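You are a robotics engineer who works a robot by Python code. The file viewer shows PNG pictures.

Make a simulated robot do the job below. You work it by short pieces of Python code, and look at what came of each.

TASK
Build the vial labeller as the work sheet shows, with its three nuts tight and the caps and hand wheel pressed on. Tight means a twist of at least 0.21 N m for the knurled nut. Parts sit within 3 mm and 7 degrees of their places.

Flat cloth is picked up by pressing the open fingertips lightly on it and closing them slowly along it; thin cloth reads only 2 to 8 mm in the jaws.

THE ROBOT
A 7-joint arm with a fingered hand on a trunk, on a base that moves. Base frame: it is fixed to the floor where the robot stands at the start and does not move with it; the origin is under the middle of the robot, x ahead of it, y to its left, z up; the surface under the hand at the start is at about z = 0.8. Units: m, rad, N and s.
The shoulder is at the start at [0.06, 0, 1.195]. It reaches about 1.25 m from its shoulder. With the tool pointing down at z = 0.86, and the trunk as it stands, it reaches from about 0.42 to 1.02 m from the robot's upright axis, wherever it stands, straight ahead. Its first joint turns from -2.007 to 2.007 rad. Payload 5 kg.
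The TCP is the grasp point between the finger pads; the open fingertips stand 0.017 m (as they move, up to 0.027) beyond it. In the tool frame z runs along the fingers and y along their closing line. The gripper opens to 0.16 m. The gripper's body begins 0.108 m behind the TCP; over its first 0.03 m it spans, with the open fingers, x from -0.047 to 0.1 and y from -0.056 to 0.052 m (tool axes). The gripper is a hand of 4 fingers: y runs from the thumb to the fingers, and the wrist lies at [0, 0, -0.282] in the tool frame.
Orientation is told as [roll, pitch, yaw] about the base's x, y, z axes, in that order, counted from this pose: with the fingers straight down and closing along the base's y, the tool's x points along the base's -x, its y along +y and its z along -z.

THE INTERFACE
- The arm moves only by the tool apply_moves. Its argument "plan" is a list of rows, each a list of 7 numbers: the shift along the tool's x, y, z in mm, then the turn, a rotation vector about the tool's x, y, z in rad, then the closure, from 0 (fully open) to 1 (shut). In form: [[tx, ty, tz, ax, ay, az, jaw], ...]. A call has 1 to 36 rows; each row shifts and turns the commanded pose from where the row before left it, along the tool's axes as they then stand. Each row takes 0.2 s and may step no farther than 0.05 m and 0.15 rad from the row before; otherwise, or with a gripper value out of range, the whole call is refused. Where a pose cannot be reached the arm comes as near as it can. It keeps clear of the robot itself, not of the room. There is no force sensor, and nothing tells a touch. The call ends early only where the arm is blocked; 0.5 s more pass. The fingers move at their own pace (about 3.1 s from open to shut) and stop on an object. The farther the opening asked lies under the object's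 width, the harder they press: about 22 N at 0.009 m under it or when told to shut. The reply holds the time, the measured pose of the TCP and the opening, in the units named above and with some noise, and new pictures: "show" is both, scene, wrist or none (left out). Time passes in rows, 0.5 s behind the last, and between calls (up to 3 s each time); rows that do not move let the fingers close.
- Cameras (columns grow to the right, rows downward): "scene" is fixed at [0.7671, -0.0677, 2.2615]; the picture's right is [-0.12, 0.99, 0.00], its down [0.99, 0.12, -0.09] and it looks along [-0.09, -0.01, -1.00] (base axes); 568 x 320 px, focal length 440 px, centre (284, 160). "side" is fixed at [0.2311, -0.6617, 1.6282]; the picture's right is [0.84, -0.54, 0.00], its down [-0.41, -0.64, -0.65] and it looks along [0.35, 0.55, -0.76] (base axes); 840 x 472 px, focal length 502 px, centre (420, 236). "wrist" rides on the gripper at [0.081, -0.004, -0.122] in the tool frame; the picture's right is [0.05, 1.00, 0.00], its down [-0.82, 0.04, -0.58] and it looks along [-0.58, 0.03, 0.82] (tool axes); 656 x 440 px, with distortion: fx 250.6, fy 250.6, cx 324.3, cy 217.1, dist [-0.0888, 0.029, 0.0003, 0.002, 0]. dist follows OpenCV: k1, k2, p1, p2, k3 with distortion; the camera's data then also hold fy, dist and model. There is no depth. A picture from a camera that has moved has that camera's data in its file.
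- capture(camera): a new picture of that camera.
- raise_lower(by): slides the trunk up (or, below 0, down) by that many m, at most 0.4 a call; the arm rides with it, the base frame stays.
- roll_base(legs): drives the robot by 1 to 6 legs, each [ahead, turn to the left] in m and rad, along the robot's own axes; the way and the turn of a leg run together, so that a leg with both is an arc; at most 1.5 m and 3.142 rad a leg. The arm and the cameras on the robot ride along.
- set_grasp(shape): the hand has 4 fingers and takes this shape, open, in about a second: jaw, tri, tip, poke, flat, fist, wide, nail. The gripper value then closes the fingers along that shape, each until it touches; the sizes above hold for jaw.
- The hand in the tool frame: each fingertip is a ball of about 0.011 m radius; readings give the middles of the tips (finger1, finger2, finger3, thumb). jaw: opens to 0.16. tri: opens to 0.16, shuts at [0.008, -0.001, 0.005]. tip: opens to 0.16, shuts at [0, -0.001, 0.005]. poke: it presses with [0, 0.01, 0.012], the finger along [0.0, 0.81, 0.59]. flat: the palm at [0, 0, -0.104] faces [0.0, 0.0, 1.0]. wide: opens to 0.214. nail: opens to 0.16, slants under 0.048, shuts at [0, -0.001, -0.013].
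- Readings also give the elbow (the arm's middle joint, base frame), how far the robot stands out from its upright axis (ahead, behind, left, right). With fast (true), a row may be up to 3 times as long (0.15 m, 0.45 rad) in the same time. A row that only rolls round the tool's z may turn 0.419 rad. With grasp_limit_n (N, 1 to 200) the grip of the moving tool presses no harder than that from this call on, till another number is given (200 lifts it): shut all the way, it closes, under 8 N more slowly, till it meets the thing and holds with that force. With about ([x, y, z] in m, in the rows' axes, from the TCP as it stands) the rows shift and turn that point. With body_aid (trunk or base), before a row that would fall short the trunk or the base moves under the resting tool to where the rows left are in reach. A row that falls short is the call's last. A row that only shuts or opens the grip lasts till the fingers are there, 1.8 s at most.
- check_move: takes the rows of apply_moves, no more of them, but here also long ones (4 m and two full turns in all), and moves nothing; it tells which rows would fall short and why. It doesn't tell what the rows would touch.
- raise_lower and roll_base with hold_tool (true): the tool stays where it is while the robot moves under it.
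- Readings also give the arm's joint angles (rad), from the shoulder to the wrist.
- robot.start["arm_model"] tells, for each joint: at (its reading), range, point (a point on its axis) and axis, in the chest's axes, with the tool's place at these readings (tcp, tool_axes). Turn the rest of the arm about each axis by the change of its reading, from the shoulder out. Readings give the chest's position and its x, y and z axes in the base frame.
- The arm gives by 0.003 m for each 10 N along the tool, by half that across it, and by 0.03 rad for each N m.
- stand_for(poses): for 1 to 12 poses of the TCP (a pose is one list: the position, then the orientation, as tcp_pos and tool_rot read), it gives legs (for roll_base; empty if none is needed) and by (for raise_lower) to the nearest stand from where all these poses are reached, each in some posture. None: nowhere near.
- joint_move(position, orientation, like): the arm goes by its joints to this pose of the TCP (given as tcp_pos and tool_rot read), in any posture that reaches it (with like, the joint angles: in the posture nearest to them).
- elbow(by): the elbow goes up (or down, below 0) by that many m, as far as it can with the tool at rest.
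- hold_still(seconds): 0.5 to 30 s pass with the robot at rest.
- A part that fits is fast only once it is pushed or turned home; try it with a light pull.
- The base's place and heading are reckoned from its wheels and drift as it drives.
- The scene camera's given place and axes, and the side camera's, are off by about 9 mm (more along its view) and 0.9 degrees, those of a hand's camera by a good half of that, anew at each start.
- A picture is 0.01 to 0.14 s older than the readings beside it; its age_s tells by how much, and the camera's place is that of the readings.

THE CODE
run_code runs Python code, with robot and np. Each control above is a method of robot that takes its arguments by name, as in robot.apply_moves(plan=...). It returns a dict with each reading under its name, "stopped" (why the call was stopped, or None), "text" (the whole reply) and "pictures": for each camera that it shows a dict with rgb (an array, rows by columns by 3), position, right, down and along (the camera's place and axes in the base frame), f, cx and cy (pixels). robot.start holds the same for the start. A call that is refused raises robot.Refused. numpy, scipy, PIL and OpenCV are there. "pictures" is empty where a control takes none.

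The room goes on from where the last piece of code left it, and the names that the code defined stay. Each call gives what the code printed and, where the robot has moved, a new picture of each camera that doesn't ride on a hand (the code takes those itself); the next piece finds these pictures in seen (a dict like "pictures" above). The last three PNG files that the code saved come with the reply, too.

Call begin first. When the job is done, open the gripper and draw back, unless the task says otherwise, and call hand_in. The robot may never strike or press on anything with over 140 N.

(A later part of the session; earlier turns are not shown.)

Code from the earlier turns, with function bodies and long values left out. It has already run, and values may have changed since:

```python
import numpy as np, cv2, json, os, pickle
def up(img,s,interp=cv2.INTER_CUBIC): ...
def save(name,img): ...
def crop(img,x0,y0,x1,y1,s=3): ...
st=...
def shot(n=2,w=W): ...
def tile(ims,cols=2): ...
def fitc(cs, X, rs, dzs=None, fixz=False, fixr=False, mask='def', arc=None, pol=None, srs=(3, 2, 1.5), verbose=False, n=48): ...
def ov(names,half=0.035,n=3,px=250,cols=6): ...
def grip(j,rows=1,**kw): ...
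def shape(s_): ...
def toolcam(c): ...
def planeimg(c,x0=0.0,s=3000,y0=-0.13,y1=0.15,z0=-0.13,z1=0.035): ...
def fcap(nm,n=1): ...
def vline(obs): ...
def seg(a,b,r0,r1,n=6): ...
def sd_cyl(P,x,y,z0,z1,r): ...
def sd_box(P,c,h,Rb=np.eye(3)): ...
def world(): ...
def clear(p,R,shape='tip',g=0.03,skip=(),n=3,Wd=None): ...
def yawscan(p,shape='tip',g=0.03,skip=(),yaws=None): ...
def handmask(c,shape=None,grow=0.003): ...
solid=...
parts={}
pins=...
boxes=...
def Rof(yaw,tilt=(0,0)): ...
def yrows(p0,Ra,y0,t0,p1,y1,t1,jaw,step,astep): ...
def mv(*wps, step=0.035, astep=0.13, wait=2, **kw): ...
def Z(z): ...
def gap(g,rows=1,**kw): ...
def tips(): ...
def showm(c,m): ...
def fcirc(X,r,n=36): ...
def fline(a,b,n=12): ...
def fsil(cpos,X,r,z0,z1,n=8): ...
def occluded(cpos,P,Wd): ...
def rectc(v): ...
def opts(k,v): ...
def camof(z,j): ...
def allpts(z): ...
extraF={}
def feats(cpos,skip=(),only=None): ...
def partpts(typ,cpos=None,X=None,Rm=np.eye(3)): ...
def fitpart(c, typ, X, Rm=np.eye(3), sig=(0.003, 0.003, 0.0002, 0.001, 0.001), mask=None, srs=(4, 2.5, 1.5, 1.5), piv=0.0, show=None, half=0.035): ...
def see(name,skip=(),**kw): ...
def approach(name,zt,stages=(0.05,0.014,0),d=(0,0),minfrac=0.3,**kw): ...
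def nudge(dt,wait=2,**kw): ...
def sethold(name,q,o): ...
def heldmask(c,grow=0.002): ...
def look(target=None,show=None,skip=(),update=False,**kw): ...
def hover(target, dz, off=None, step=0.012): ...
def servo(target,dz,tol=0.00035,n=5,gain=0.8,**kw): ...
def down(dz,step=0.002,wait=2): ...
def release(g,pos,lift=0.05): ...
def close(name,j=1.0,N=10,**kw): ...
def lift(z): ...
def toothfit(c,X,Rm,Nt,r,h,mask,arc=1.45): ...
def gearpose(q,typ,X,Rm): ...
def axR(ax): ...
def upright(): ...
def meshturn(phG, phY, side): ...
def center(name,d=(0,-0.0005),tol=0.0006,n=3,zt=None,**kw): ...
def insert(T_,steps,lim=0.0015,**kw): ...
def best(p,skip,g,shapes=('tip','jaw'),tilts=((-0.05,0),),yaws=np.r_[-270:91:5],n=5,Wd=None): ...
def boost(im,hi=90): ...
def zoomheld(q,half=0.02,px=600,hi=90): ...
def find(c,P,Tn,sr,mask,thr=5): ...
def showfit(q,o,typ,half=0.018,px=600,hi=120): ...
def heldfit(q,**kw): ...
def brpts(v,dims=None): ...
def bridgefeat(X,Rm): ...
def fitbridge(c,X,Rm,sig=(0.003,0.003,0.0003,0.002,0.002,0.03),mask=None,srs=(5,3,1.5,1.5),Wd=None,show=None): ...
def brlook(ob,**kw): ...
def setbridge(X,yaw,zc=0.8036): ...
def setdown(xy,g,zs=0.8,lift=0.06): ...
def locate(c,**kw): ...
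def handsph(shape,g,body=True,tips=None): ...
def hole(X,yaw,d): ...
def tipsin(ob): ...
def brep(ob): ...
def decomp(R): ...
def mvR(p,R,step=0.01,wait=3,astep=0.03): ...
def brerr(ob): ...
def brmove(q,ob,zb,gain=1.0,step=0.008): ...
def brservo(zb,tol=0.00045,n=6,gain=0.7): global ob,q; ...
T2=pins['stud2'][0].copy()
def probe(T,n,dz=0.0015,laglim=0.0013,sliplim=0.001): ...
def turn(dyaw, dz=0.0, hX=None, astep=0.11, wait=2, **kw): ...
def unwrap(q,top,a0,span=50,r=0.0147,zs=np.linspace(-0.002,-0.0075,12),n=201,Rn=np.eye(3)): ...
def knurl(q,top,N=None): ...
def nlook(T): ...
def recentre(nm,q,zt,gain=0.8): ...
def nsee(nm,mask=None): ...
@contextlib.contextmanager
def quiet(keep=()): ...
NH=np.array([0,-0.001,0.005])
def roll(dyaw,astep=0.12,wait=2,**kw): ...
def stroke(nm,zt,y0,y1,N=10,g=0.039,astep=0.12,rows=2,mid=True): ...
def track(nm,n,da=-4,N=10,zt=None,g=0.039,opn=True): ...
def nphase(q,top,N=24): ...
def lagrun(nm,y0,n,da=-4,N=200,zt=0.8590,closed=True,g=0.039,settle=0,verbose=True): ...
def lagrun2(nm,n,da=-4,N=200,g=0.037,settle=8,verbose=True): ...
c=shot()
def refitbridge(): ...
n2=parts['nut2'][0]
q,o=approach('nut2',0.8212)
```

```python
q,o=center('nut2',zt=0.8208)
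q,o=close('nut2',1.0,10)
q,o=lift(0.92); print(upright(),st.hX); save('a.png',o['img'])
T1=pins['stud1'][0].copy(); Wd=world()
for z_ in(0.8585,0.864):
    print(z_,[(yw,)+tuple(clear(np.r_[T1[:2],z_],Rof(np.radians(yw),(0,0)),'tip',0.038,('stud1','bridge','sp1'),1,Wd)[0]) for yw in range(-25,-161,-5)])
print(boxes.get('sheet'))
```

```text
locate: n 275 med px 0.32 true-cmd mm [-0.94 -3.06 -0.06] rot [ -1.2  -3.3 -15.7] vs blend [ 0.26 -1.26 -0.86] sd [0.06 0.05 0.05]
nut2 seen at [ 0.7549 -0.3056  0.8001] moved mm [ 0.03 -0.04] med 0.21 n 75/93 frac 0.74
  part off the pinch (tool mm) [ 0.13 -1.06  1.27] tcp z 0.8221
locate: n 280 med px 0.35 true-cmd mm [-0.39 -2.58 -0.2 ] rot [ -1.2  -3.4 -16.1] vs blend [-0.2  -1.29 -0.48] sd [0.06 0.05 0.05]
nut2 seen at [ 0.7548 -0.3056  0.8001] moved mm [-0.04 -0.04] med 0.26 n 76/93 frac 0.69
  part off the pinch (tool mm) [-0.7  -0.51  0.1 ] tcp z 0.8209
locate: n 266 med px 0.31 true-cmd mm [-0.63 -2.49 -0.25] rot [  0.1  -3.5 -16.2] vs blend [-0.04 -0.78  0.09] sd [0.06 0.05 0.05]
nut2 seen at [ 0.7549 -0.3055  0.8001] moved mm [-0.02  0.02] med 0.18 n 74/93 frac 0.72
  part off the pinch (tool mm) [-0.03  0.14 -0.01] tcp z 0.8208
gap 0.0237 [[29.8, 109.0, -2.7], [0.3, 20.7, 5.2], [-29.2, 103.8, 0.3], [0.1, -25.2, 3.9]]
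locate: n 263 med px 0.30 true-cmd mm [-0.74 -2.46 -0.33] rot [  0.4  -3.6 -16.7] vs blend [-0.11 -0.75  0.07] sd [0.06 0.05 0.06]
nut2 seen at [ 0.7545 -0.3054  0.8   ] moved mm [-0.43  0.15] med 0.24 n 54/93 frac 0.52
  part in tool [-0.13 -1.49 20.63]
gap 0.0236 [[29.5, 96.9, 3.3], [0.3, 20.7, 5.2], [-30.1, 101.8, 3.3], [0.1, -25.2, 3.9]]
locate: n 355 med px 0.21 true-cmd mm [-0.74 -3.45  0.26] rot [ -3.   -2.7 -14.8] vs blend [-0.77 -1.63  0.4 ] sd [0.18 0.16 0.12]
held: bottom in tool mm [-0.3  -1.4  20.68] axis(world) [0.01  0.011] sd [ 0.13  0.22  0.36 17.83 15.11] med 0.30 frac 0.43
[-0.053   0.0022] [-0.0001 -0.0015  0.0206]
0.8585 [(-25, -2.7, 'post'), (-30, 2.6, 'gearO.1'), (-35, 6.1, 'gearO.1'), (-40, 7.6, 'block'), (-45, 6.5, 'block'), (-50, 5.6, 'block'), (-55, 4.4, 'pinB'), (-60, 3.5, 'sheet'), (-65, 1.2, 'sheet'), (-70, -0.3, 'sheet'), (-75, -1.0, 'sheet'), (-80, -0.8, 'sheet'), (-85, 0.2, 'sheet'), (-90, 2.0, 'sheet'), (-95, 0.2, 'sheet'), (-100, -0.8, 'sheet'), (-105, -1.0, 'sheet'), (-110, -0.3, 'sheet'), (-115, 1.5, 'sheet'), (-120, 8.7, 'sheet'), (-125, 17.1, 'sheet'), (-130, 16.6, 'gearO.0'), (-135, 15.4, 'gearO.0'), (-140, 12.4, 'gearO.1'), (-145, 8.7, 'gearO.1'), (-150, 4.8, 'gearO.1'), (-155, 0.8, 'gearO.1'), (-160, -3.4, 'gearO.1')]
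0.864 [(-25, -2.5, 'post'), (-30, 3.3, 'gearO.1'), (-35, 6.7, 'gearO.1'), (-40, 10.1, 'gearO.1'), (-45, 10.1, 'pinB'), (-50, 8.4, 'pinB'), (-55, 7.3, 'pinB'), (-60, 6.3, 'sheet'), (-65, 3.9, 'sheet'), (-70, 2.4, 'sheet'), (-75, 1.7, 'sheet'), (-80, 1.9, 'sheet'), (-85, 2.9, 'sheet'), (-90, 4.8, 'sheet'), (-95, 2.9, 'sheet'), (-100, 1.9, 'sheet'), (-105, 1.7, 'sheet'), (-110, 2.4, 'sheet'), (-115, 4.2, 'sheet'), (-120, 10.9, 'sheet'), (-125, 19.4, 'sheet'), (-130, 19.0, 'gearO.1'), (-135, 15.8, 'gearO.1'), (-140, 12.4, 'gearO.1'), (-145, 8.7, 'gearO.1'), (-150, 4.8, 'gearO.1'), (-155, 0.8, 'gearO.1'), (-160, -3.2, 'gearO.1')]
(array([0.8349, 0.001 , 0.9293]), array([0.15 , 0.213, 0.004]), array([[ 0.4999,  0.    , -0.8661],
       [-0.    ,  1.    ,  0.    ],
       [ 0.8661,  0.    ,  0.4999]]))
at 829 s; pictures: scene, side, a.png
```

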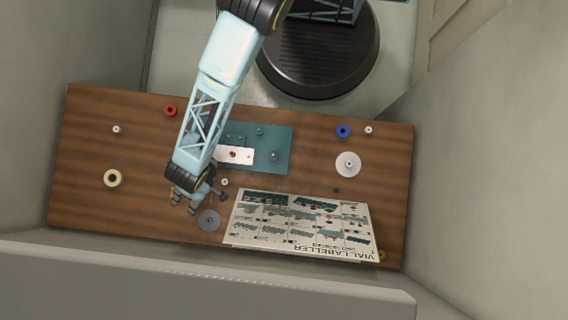

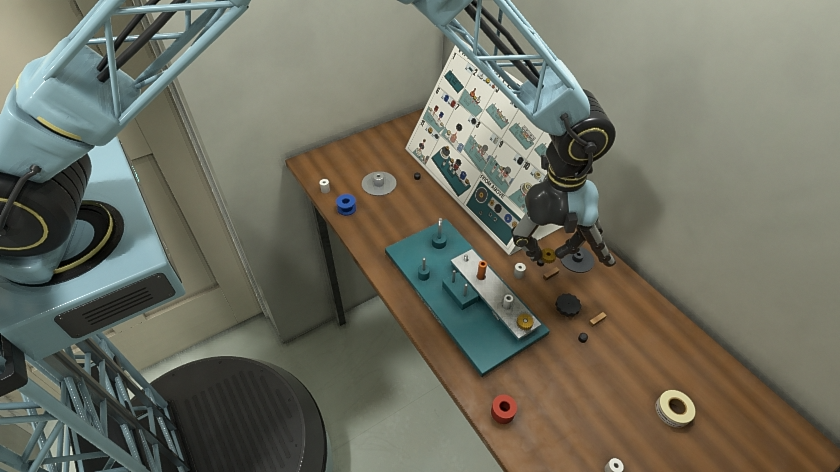

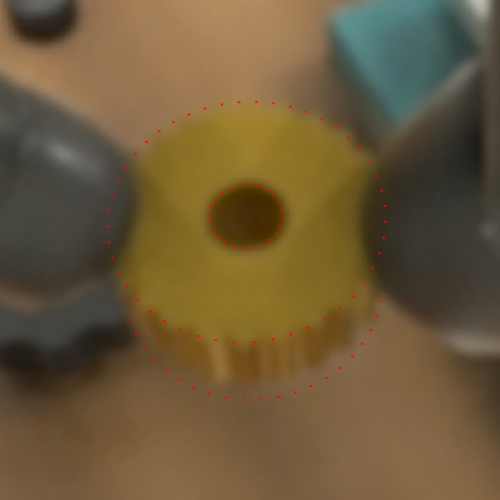

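```python
mv(Z(0.95),(np.r_[T1[:2],0.95],-44,(-0.046,0)),wait=2)
hover(T1,0.022); q,o=look(T1); print(st.r['joint angles'],st.r['elbow'],tips())
q,o=servo(T1,0.003,n=6); save('a.png',o['img']); save('b.png',up(q['rgb'],2))
```

```text
locate: n 281 med px 0.21 true-cmd mm [ 0.14 -1.22 -0.79] rot [ -4.3  -6.3 -14.4] vs blend [ 0.34 -0.26 -0.56] sd [0.08 0.09 0.1 ]
held: bottom in tool mm [ 0.08 -1.72 20.64] axis(world) [0.019 0.02 ] sd [ 0.2   0.17  0.38 17.65 16.78] med 0.28 frac 0.42
  >> bottom - target mm [-0.04 -1.32 21.19]
[0.546, 0.705, 0.279, 1.93, -0.283, 0.513, -0.876] [0.3709, -0.1738, 1.5501] [[29.5, 96.9, 3.3], [0.3, 20.7, 5.2], [-30.1, 100.6, 2.9], [0.1, -25.2, 3.9]]
locate: n 279 med px 0.22 true-cmd mm [ 0.16 -1.22 -0.78] rot [ -4.3  -6.3 -14.4] vs blend [ 0.35 -0.25 -0.56] sd [0.08 0.09 0.11]
held: bottom in tool mm [-0.02 -1.68 20.68] axis(world) [0.016 0.019] sd [ 0.21  0.17  0.37 19.19 18.02] med 0.38 frac 0.45
  >> bottom - target mm [ 0.07 -1.36 21.16]
locate: n 269 med px 0.20 true-cmd mm [ 0.02 -1.58 -0.71] rot [ -4.   -6.9 -14.8] vs blend [-0.11 -0.79 -0.29] sd [0.07 0.07 0.09]
held: bottom in tool mm [ 0.33 -1.46 20.74] axis(world) [0.02  0.001] sd [ 0.2   0.16  0.37 18.66 16.16] med 0.33 frac 0.46
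  >> bottom - target mm [-0.2  -0.22  6.65]
locate: n 262 med px 0.22 true-cmd mm [-0.01 -1.72 -0.97] rot [ -5.1  -6.8 -14.8] vs blend [-0.47 -0.71 -0.71] sd [0.06 0.07 0.09]
held: bottom in tool mm [ 0.42 -1.55 20.69] axis(world) [0.025 0.006] sd [ 0.2   0.16  0.37 17.02 15.29] med 0.29 frac 0.46
  >> bottom - target mm [-0.19 -0.21  3.52]
at 835 s; pictures: scene, side, a.png, b.png
```

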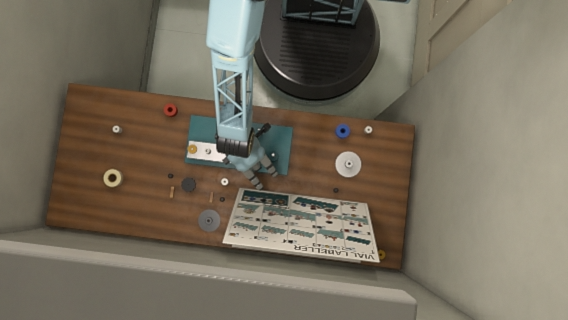

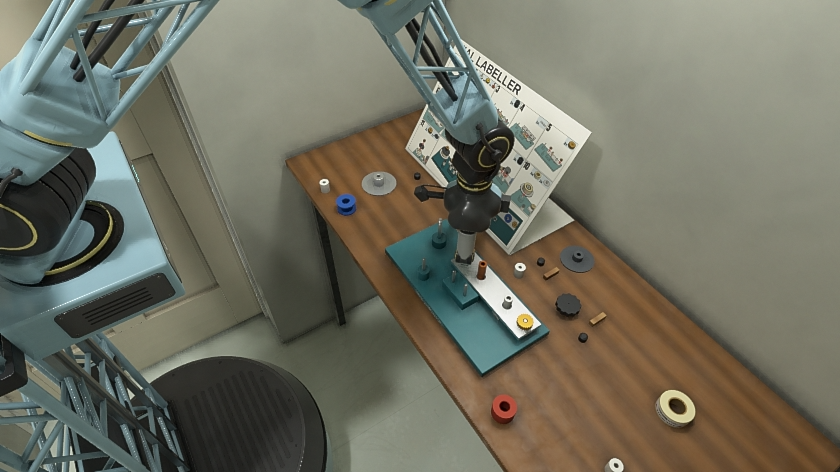

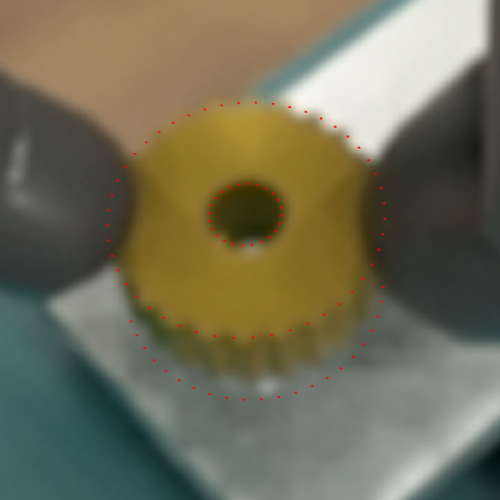

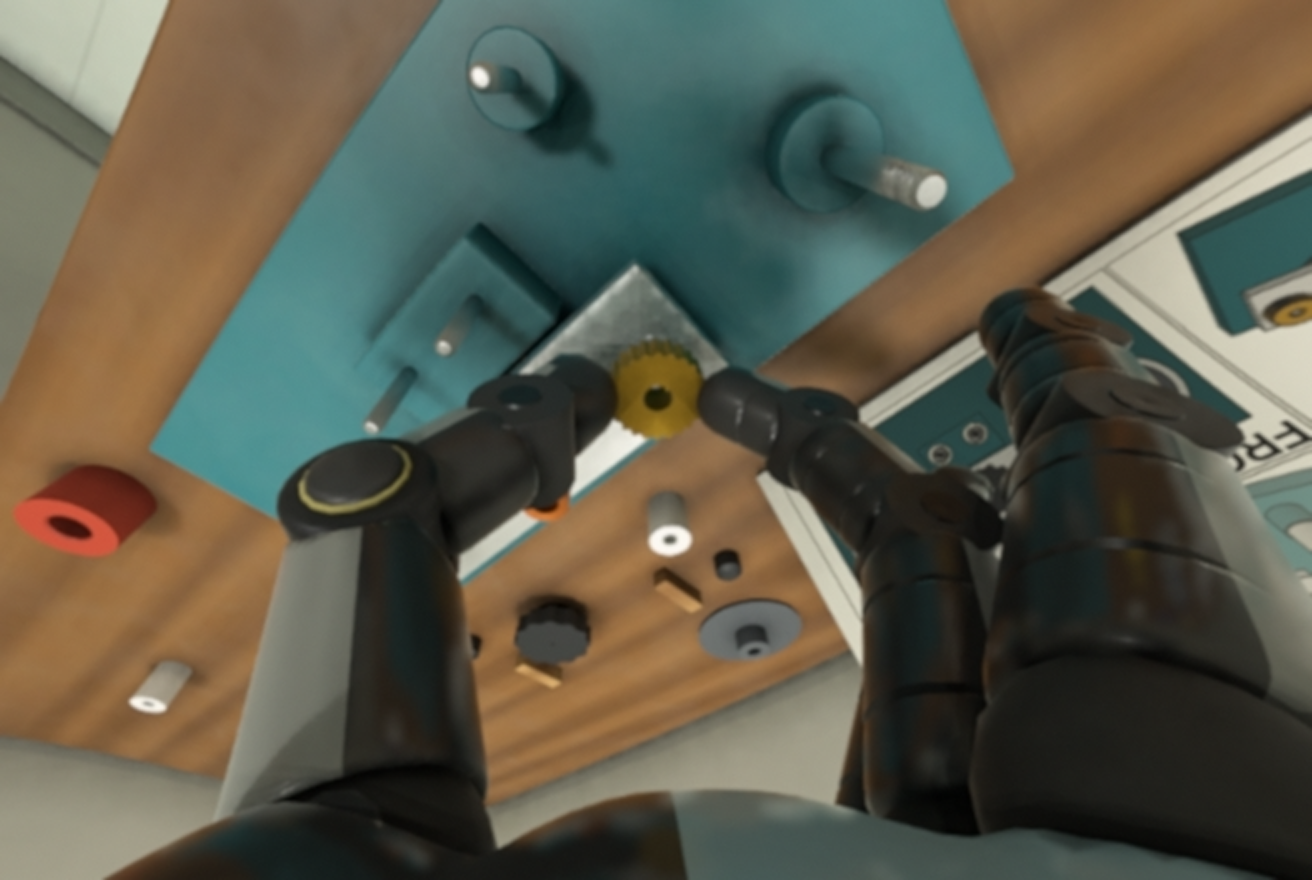

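```python
with quiet(('>>','lag')):
    q,o=probe(T1,10,laglim=0.0012)
```

```text
>> bottom - target mm [ 0.04 -0.44  2.03]
     lag 0.10 top moved in tool [-0.09  0.06  0.06] [0.3, 20.7, 5.2] [0.1, -25.2, 3.9]
  >> bottom - target mm [ 0.29 -0.4   0.69]
     lag 0.27 top moved in tool [-0.13  0.05  0.07] [0.3, 20.7, 5.2] [0.1, -25.2, 3.9]
  >> bottom - target mm [-0.46  0.2  -1.03]
     lag -0.09 top moved in tool [0.16 1.1  0.09] [1.1, 21.8, 6.3] [0.6, -22.6, 3.0]
at 838 s; pictures: scene, side, a.png
```

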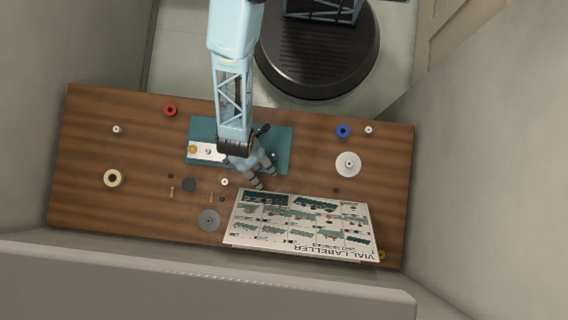

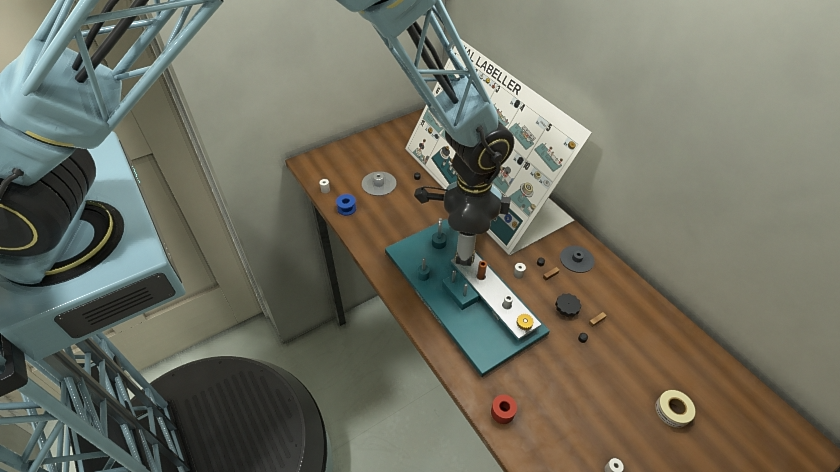

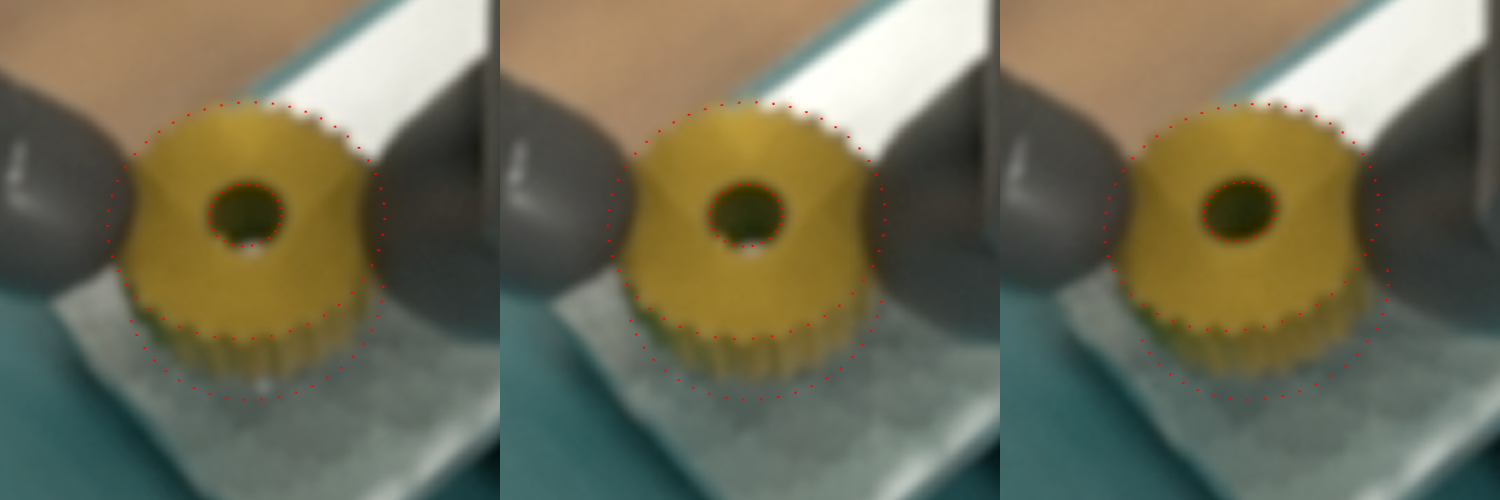

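```python
for i in range(2):
    q,o=look(T1,sig=(0.002,0.002,0.001,0.15,0.15),update=True); print(o['tX'],o['tR'][:,2],'world axis',o['R'][:,2],'top',o['X']+o['R']@[0,0,0.0146]-T1)
save('a.png',o['img']); f=fcap('side'); save('b.png',crop(f['rgb'],410,200,520,300,8) if False else up(f['rgb'][200:300,410:520],8))
```

```text
locate: n 258 med px 0.22 true-cmd mm [ 0.5  -1.85 -1.1 ] rot [ -4.2  -7.3 -14.7] vs blend [-0.03 -0.85 -0.62] sd [0.06 0.07 0.08]
held: bottom in tool mm [ 1.05 -1.88 21.02] axis(world) [0.132 0.04 ] sd [ 0.35  0.25  0.71 16.01 14.28] med 0.18 frac 0.54
  >> bottom - target mm [-0.35 -0.11 -1.46]
[ 0.001  -0.0019  0.021 ] [-0.0736  0.1685 -0.9829] world axis [0.1319 0.0396 0.9905] top [0.0016 0.0005 0.013 ]
locate: n 258 med px 0.22 true-cmd mm [ 0.5  -1.86 -1.1 ] rot [ -4.1  -7.1 -14.6] vs blend [-0.02 -0.86 -0.61] sd [0.06 0.07 0.08]
held: bottom in tool mm [ 1.04 -1.84 21.09] axis(world) [0.132 0.039] sd [ 0.34  0.24  0.71 19.21 13.88] med 0.16 frac 0.53
  >> bottom - target mm [-0.31 -0.08 -1.53]
[ 0.001  -0.0018  0.0211] [-0.0739  0.168  -0.983 ] world axis [0.1319 0.039  0.9905] top [0.0016 0.0005 0.0129]
at 838 s; pictures: a.png, b.png
```

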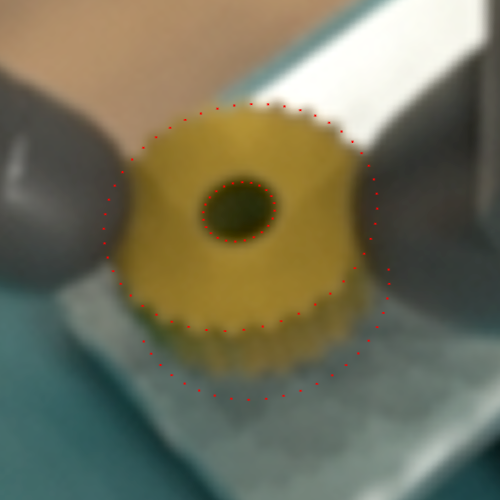

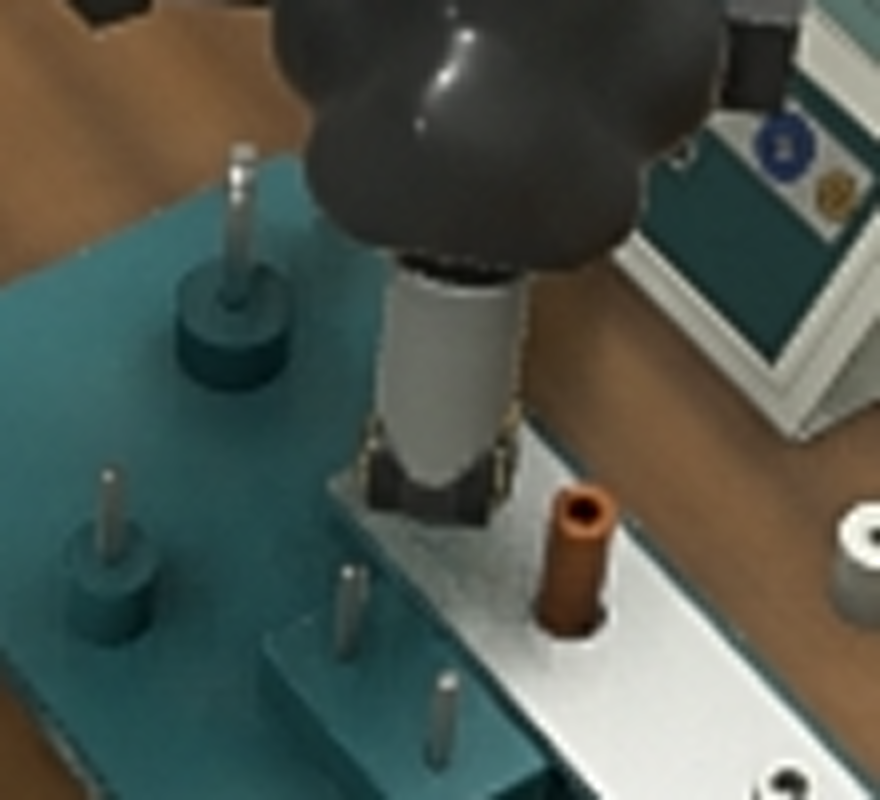

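```python
def wl(T):
    with quiet():
        q,o=look(T,sig=(0.002,0.002,0.001,0.15,0.15),update=True)
    top=o['X']+o['R']@[0,0,solid[st.htyp][-1][2]]
    print('bottom',np.round((o['X']-T)*1e3,2),'top',np.round((top-T)*1e3,2),'axis',np.round(o['R'][:2,2],3),'t-c',np.round((q['P']-st.p)*1e3,2),'med %.2f'%o['med']); return q,o
mv(st.p-[0.0014,0.0004,0],wait=3); q,o=wl(T1); im=[o['img']]
save('a.png',tile(im,3))
```

```text
bottom [-0.9  -0.4  -1.28] top [ 1.    0.44 13.07] axis [0.131 0.058] t-c [ 1.08 -1.4  -0.43] med 0.20
at 839 s; pictures: scene, side, a.png
```

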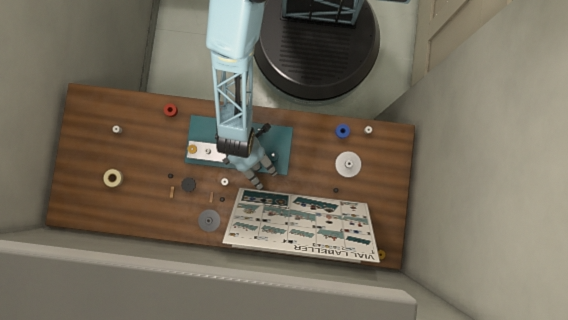

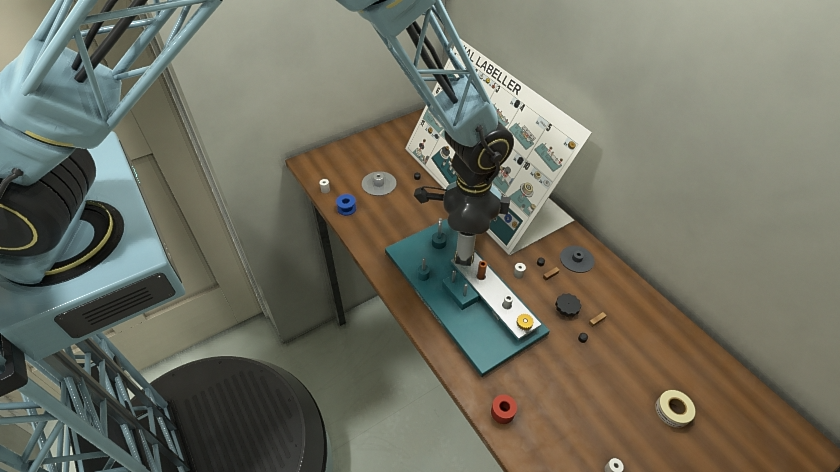

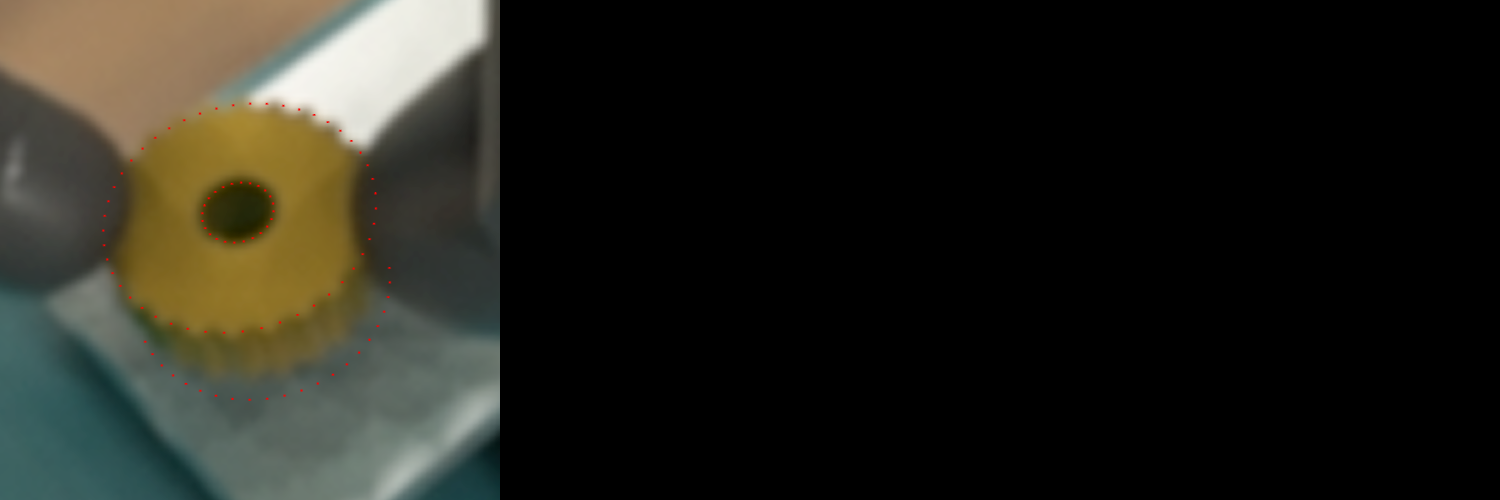

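```python
mv(st.p-[0.0012,0.0005,0],wait=3); q,o=wl(T1); im=[o['img']]
save('a.png',tile(im,3))
```

```text
bottom [-0.7  -1.18 -2.46] top [ 0.17  0.27 11.94] axis [0.06 0.1 ] t-c [ 1.02 -0.71 -0.65] med 0.32
at 840 s; pictures: scene, side, a.png
```

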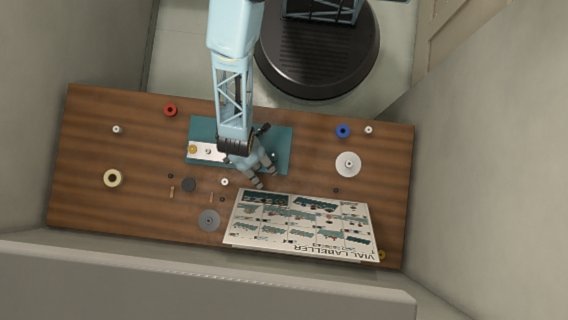

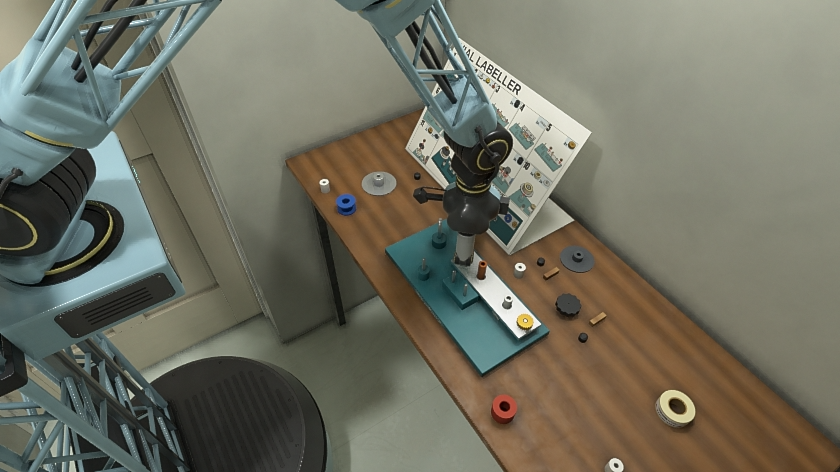

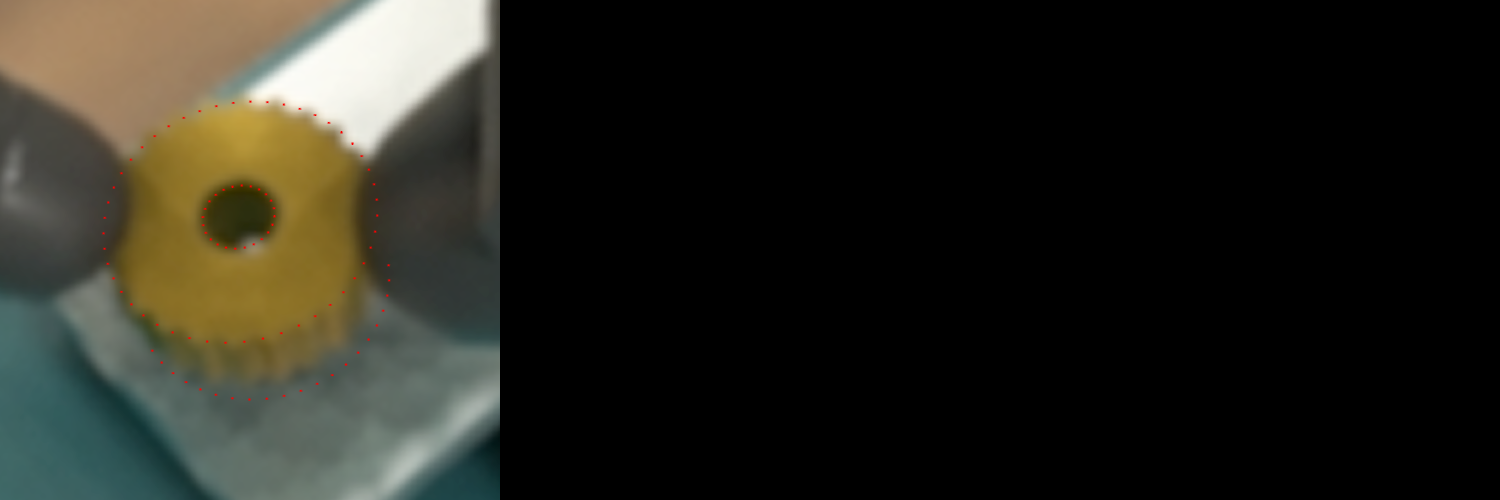

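```python
print(st.hR[:,2],upright(),st.tilt)
tl=np.array([-0.14,0.0]); Rn=Rof(st.yaw,tl); X=st.p+st.R@st.hX
print(clear(X-Rn@st.hX-[0,0,0.007],Rn,'tip',0.0295,('stud1','sp1'),4))
mv((X+[0.0005,0.0008,0]-Rn@st.hX,None,tl),astep=0.03,wait=3); q,o=wl(T1); im=[o['img']]
for i in range(6):
    down(0.0015,0.0015,wait=3); q,o=wl(T1); im.append(o['img'])
    if (q['P']-st.p)[2]>0.0006 or np.linalg.norm(o['R'][:2,2])>0.1: break
save('a.png',tile(im,4))
```

```text
[ 0.019   0.1638 -0.9863] [-0.1638  0.019 ] [-0.046  0.   ]
[(7.2, 'pinB'), (8.2, 'bridge'), (11.1, 'block'), (15.0, 'gearO.1')]
bottom [-0.13  0.33 -1.86] top [-2.    0.81 12.51] axis [-0.13   0.033] t-c [-0.09 -2.06  0.29] med 0.26
bottom [-0.8   0.5  -0.19] top [-2.91  0.98 14.14] axis [-0.146  0.033] t-c [-0.38 -2.57  3.69] med 0.19
at 844 s; pictures: scene, side, a.png
```

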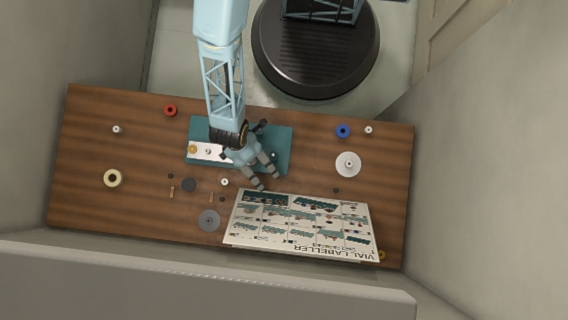

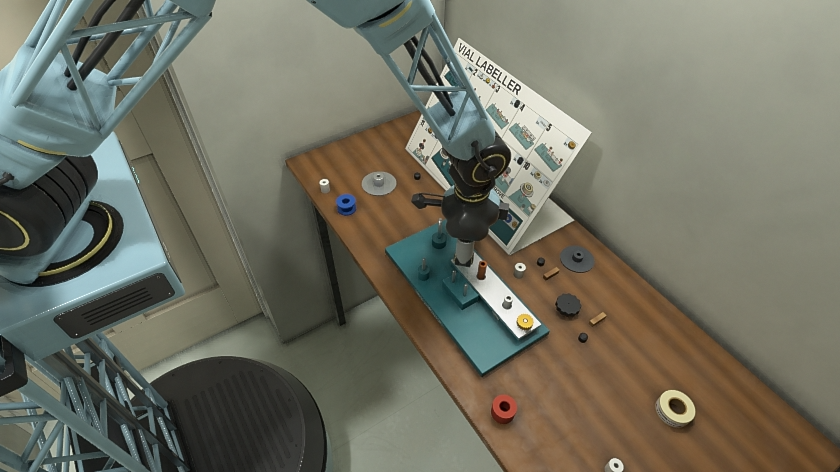

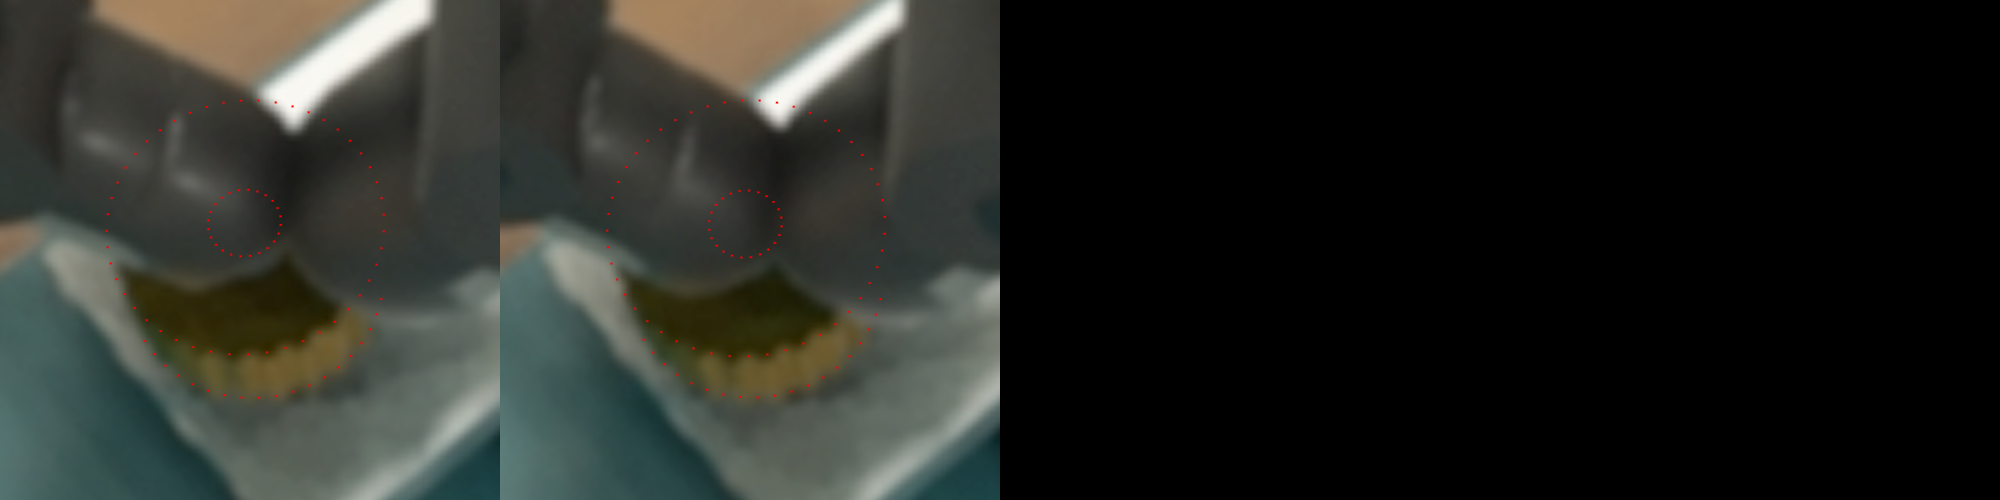

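```python
st.held=None; parts['nut2']=(np.r_[T1[:2],0.8447],'nut')
mv((st.p+[0,0,0.012],None,None,0.004),wait=1); mv((st.p,None,(0,0)),wait=1); gap(0.039,2)
c=shot(); q=locate(c,skip=('nut2',)); o=fitpart(q,'nut',parts['nut2'][0],sig=(0.002,0.002,0.003,0.1,0.1)); print((o['X']-T1)*1e3,o['R'][:,2],o['frac'],o['med'],q['P'])
save('a.png',o['img']); save('b.png',up(q['rgb'],2))
```

```text
locate: n 335 med px 0.20 true-cmd mm [ 0.83 -1.55 -0.52] rot [ -1.9  -8.6 -13.3] vs blend [ 0.37 -0.12 -0.64] sd [0.07 0.07 0.08]
[-0.2067 -0.2952 -9.5253] [0.0151 0.0194 0.9997] 0.5913978494623656 0.3785369366945823 [ 0.6539 -0.1906  0.8843]
at 847 s; pictures: scene, side, a.png, b.png
```

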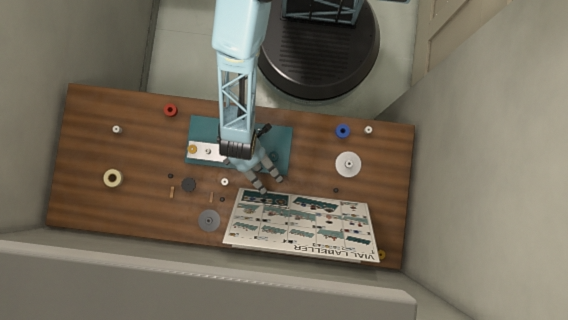

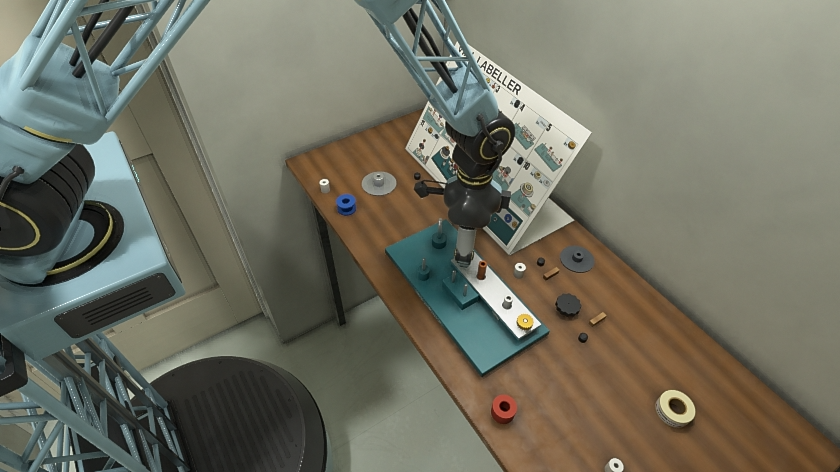

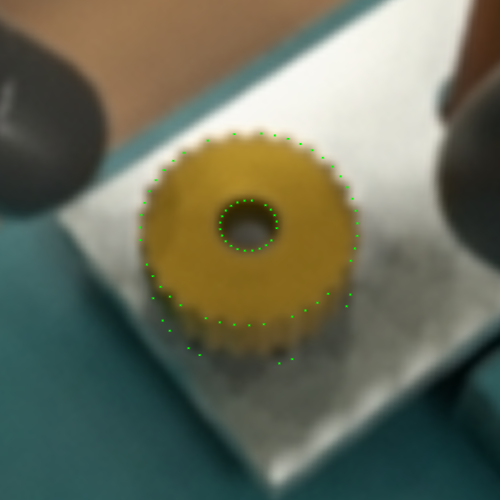

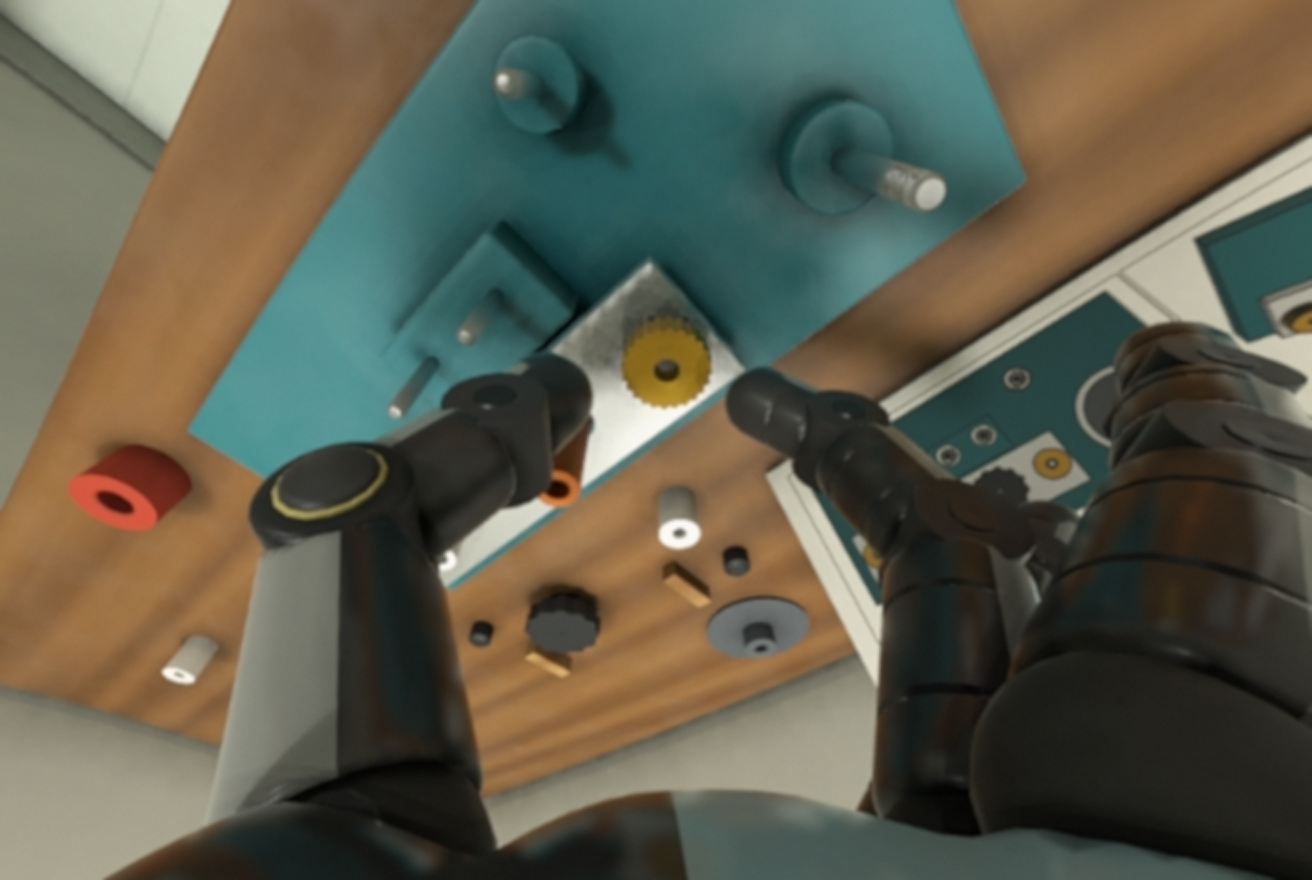

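```python
def toaxis(nm,zt,n=3):
    for i in range(n):
        q,o=nsee(nm); e=np.r_[parts[nm][0][:2],0]-(q['P']+q['R']@NH); e[2]=zt-q['P'][2]
        if np.abs(e).max()<0.0008: break
        mv((st.p+e*[0.8,0.8,0.8 if abs(e[2])<0.003 else 1],None,None,0.008),wait=2)
    return q,o
def stroke2(nm,zt,y0,y1,N=10,g=0.039,up_=0.018,press=0.,astep=0.12):
    with quiet():
        if abs(np.degrees(st.yaw)-y0)>0.1:
            if up_: mv((st.p+[0,0,up_],None,None,0.012),(None,y0),(st.p.copy(),None,None,0.009),astep=0.14,wait=2)
            else: roll(y0-np.degrees(st.yaw),0.14)
        q,o=toaxis(nm,zt); zb=o['X'][2]; ph=o['ph'][1][0]; z0=q['P'][2]
        grip(1.0,3,grasp_limit_n=N)
        for k in range(4):
            if max(tips()[0][1],tips()[2][1])<108: break
            grip(1.0,3)
        else: raise RuntimeError('spare fingers stay out '+str(tips()))
        g0=st.r['finger_gap']
        if press: down(press,wait=1)
        roll(y1-y0,astep); q,o=nsee(nm); g1=st.r['finger_gap']; tc=(q['P']-st.p)*1e3
        gap(g,1)
    print('%s bottom %.4f ph %.1f tcpz %.4f -> bottom %.4f tcpz %.4f gap %.4f %.4f t-c'%(nm,zb,ph,z0,o['X'][2],q['P'][2],g0,g1),np.round(tc,1)); 
    if g1<0.018: raise RuntimeError('lost the nut')
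    return q,o
ims=[]
for i in range(4):
    q,o=stroke2('nut2',0.862,-44,-140,press=0.001 if i==0 else 0); ims.append(o['img'])
save('a.png',tile(ims,4))
```

```text
nut2 bottom 0.8442 ph 1.2 tcpz 0.8628 -> bottom 0.8444 tcpz 0.8614 gap 0.0254 0.0253 t-c [ 0.4 -1.7 -0.1]
nut2 bottom 0.8438 ph 11.8 tcpz 0.8623 -> bottom 0.8440 tcpz 0.8614 gap 0.0261 0.0260 t-c [ 0.  -2.6 -0.7]
nut2 bottom 0.8437 ph 8.9 tcpz 0.8623 -> bottom 0.8437 tcpz 0.8615 gap 0.0247 0.0245 t-c [ 0.6 -2.2 -0.6]
nut2 bottom 0.8433 ph 7.5 tcpz 0.8619 -> bottom 0.8434 tcpz 0.8613 gap 0.0247 0.0244 t-c [ 0.1 -1.9 -0.8]
at 890 s; pictures: scene, side, a.png
```

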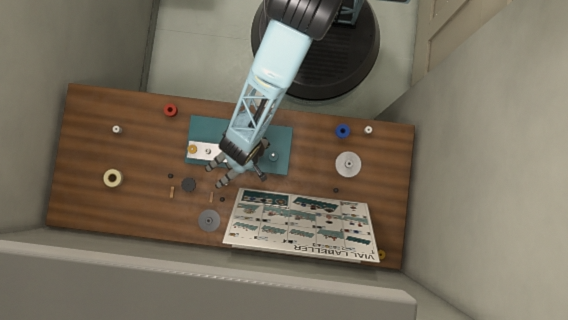

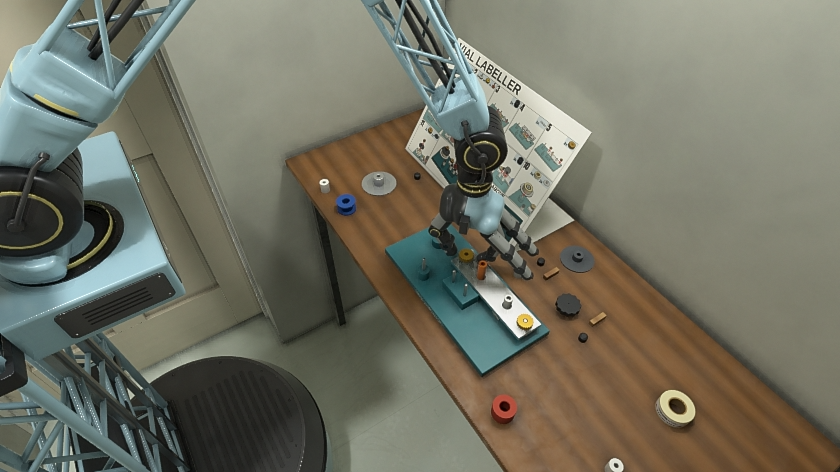

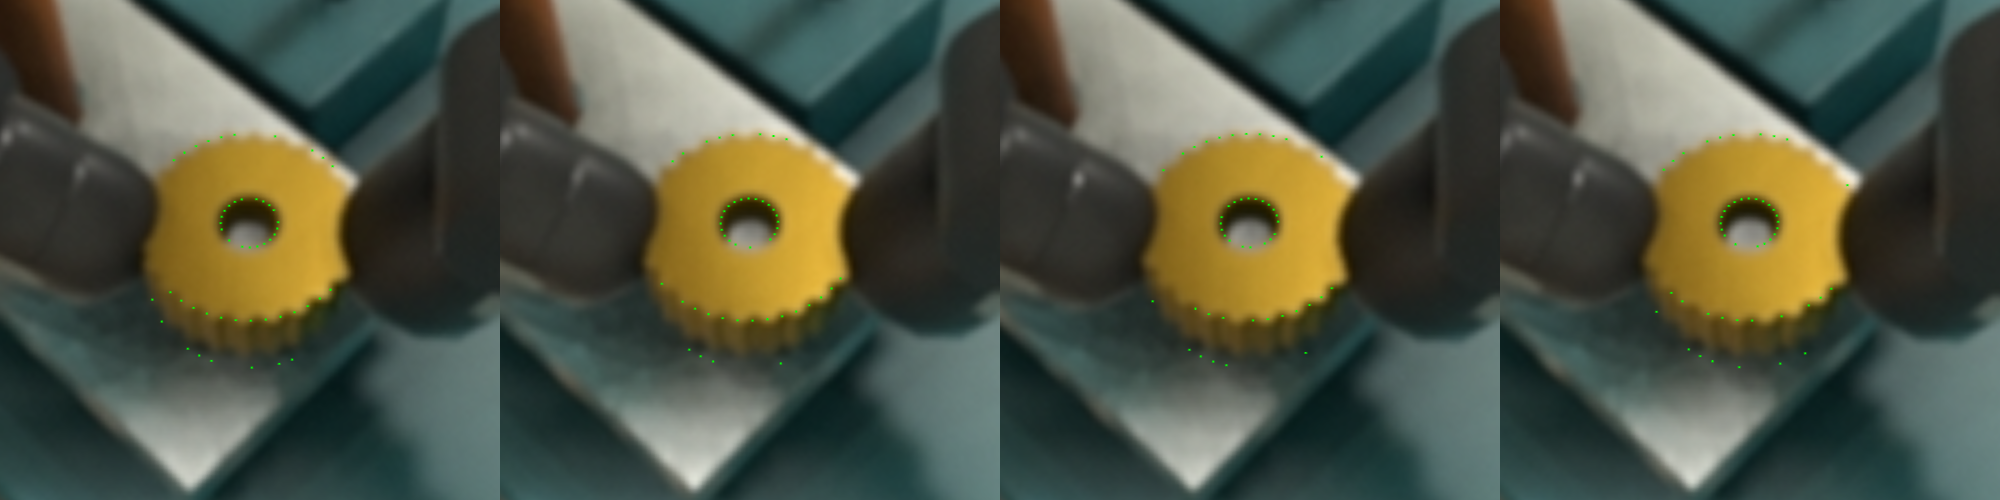

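```python
ims=[]
for i in range(12):
    q,o=stroke2('nut2',max(0.8593,parts['nut2'][0][2]+0.018),-44,-140); ims.append(o['img'])
save('a.png',tile(ims[-4:],4))
```

```text
nut2 bottom 0.8430 ph 8.4 tcpz 0.8615 -> bottom 0.8430 tcpz 0.8615 gap 0.0243 0.0241 t-c [ 0.4 -1.6 -0.8]
nut2 bottom 0.8428 ph 7.0 tcpz 0.8606 -> bottom 0.8426 tcpz 0.8603 gap 0.0243 0.0241 t-c [ 0.5 -2.  -0.7]
nut2 bottom 0.8425 ph 4.6 tcpz 0.8604 -> bottom 0.8421 tcpz 0.8602 gap 0.0235 0.0224 t-c [ 0.9 -1.9 -0.8]
nut2 bottom 0.8419 ph 5.1 tcpz 0.8607 -> bottom 0.8419 tcpz 0.8603 gap 0.0245 0.0239 t-c [ 1.2 -1.9 -0.7]
nut2 bottom 0.8417 ph 4.9 tcpz 0.8605 -> bottom 0.8415 tcpz 0.8602 gap 0.0244 0.0240 t-c [ 1.2 -1.8 -0.8]
nut2 bottom 0.8414 ph 5.7 tcpz 0.8593 -> bottom 0.8413 tcpz 0.8592 gap 0.0263 0.0265 t-c [ 1.3 -2.  -0.4]
nut2 bottom 0.8412 ph 5.5 tcpz 0.8594 -> bottom 0.8411 tcpz 0.8587 gap 0.0256 0.0255 t-c [ 0.6 -2.5 -0.9]
nut2 bottom 0.8410 ph 7.8 tcpz 0.8592 -> bottom 0.8407 tcpz 0.8588 gap 0.0249 0.0247 t-c [ 0.3 -2.  -0.8]
nut2 bottom 0.8405 ph 6.6 tcpz 0.8590 -> bottom 0.8405 tcpz 0.8590 gap 0.0257 0.0252 t-c [ 0.6 -1.8 -0.7]
nut2 bottom 0.8405 ph 6.8 tcpz 0.8595 -> bottom 0.8398 tcpz 0.8589 gap 0.0249 0.0245 t-c [ 0.8 -1.6 -0.8]
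nut2 bottom 0.8400 ph 2.5 tcpz 0.8588 -> bottom 0.8396 tcpz 0.8590 gap 0.0255 0.0245 t-c [ 1.  -1.4 -0.7]
nut2 bottom 0.8396 ph 4.7 tcpz 0.8588 -> bottom 0.8394 tcpz 0.8593 gap 0.0200 0.0199 t-c [ 0.5 -1.9 -0.4]
at 1025 s; pictures: scene, side, a.png
```

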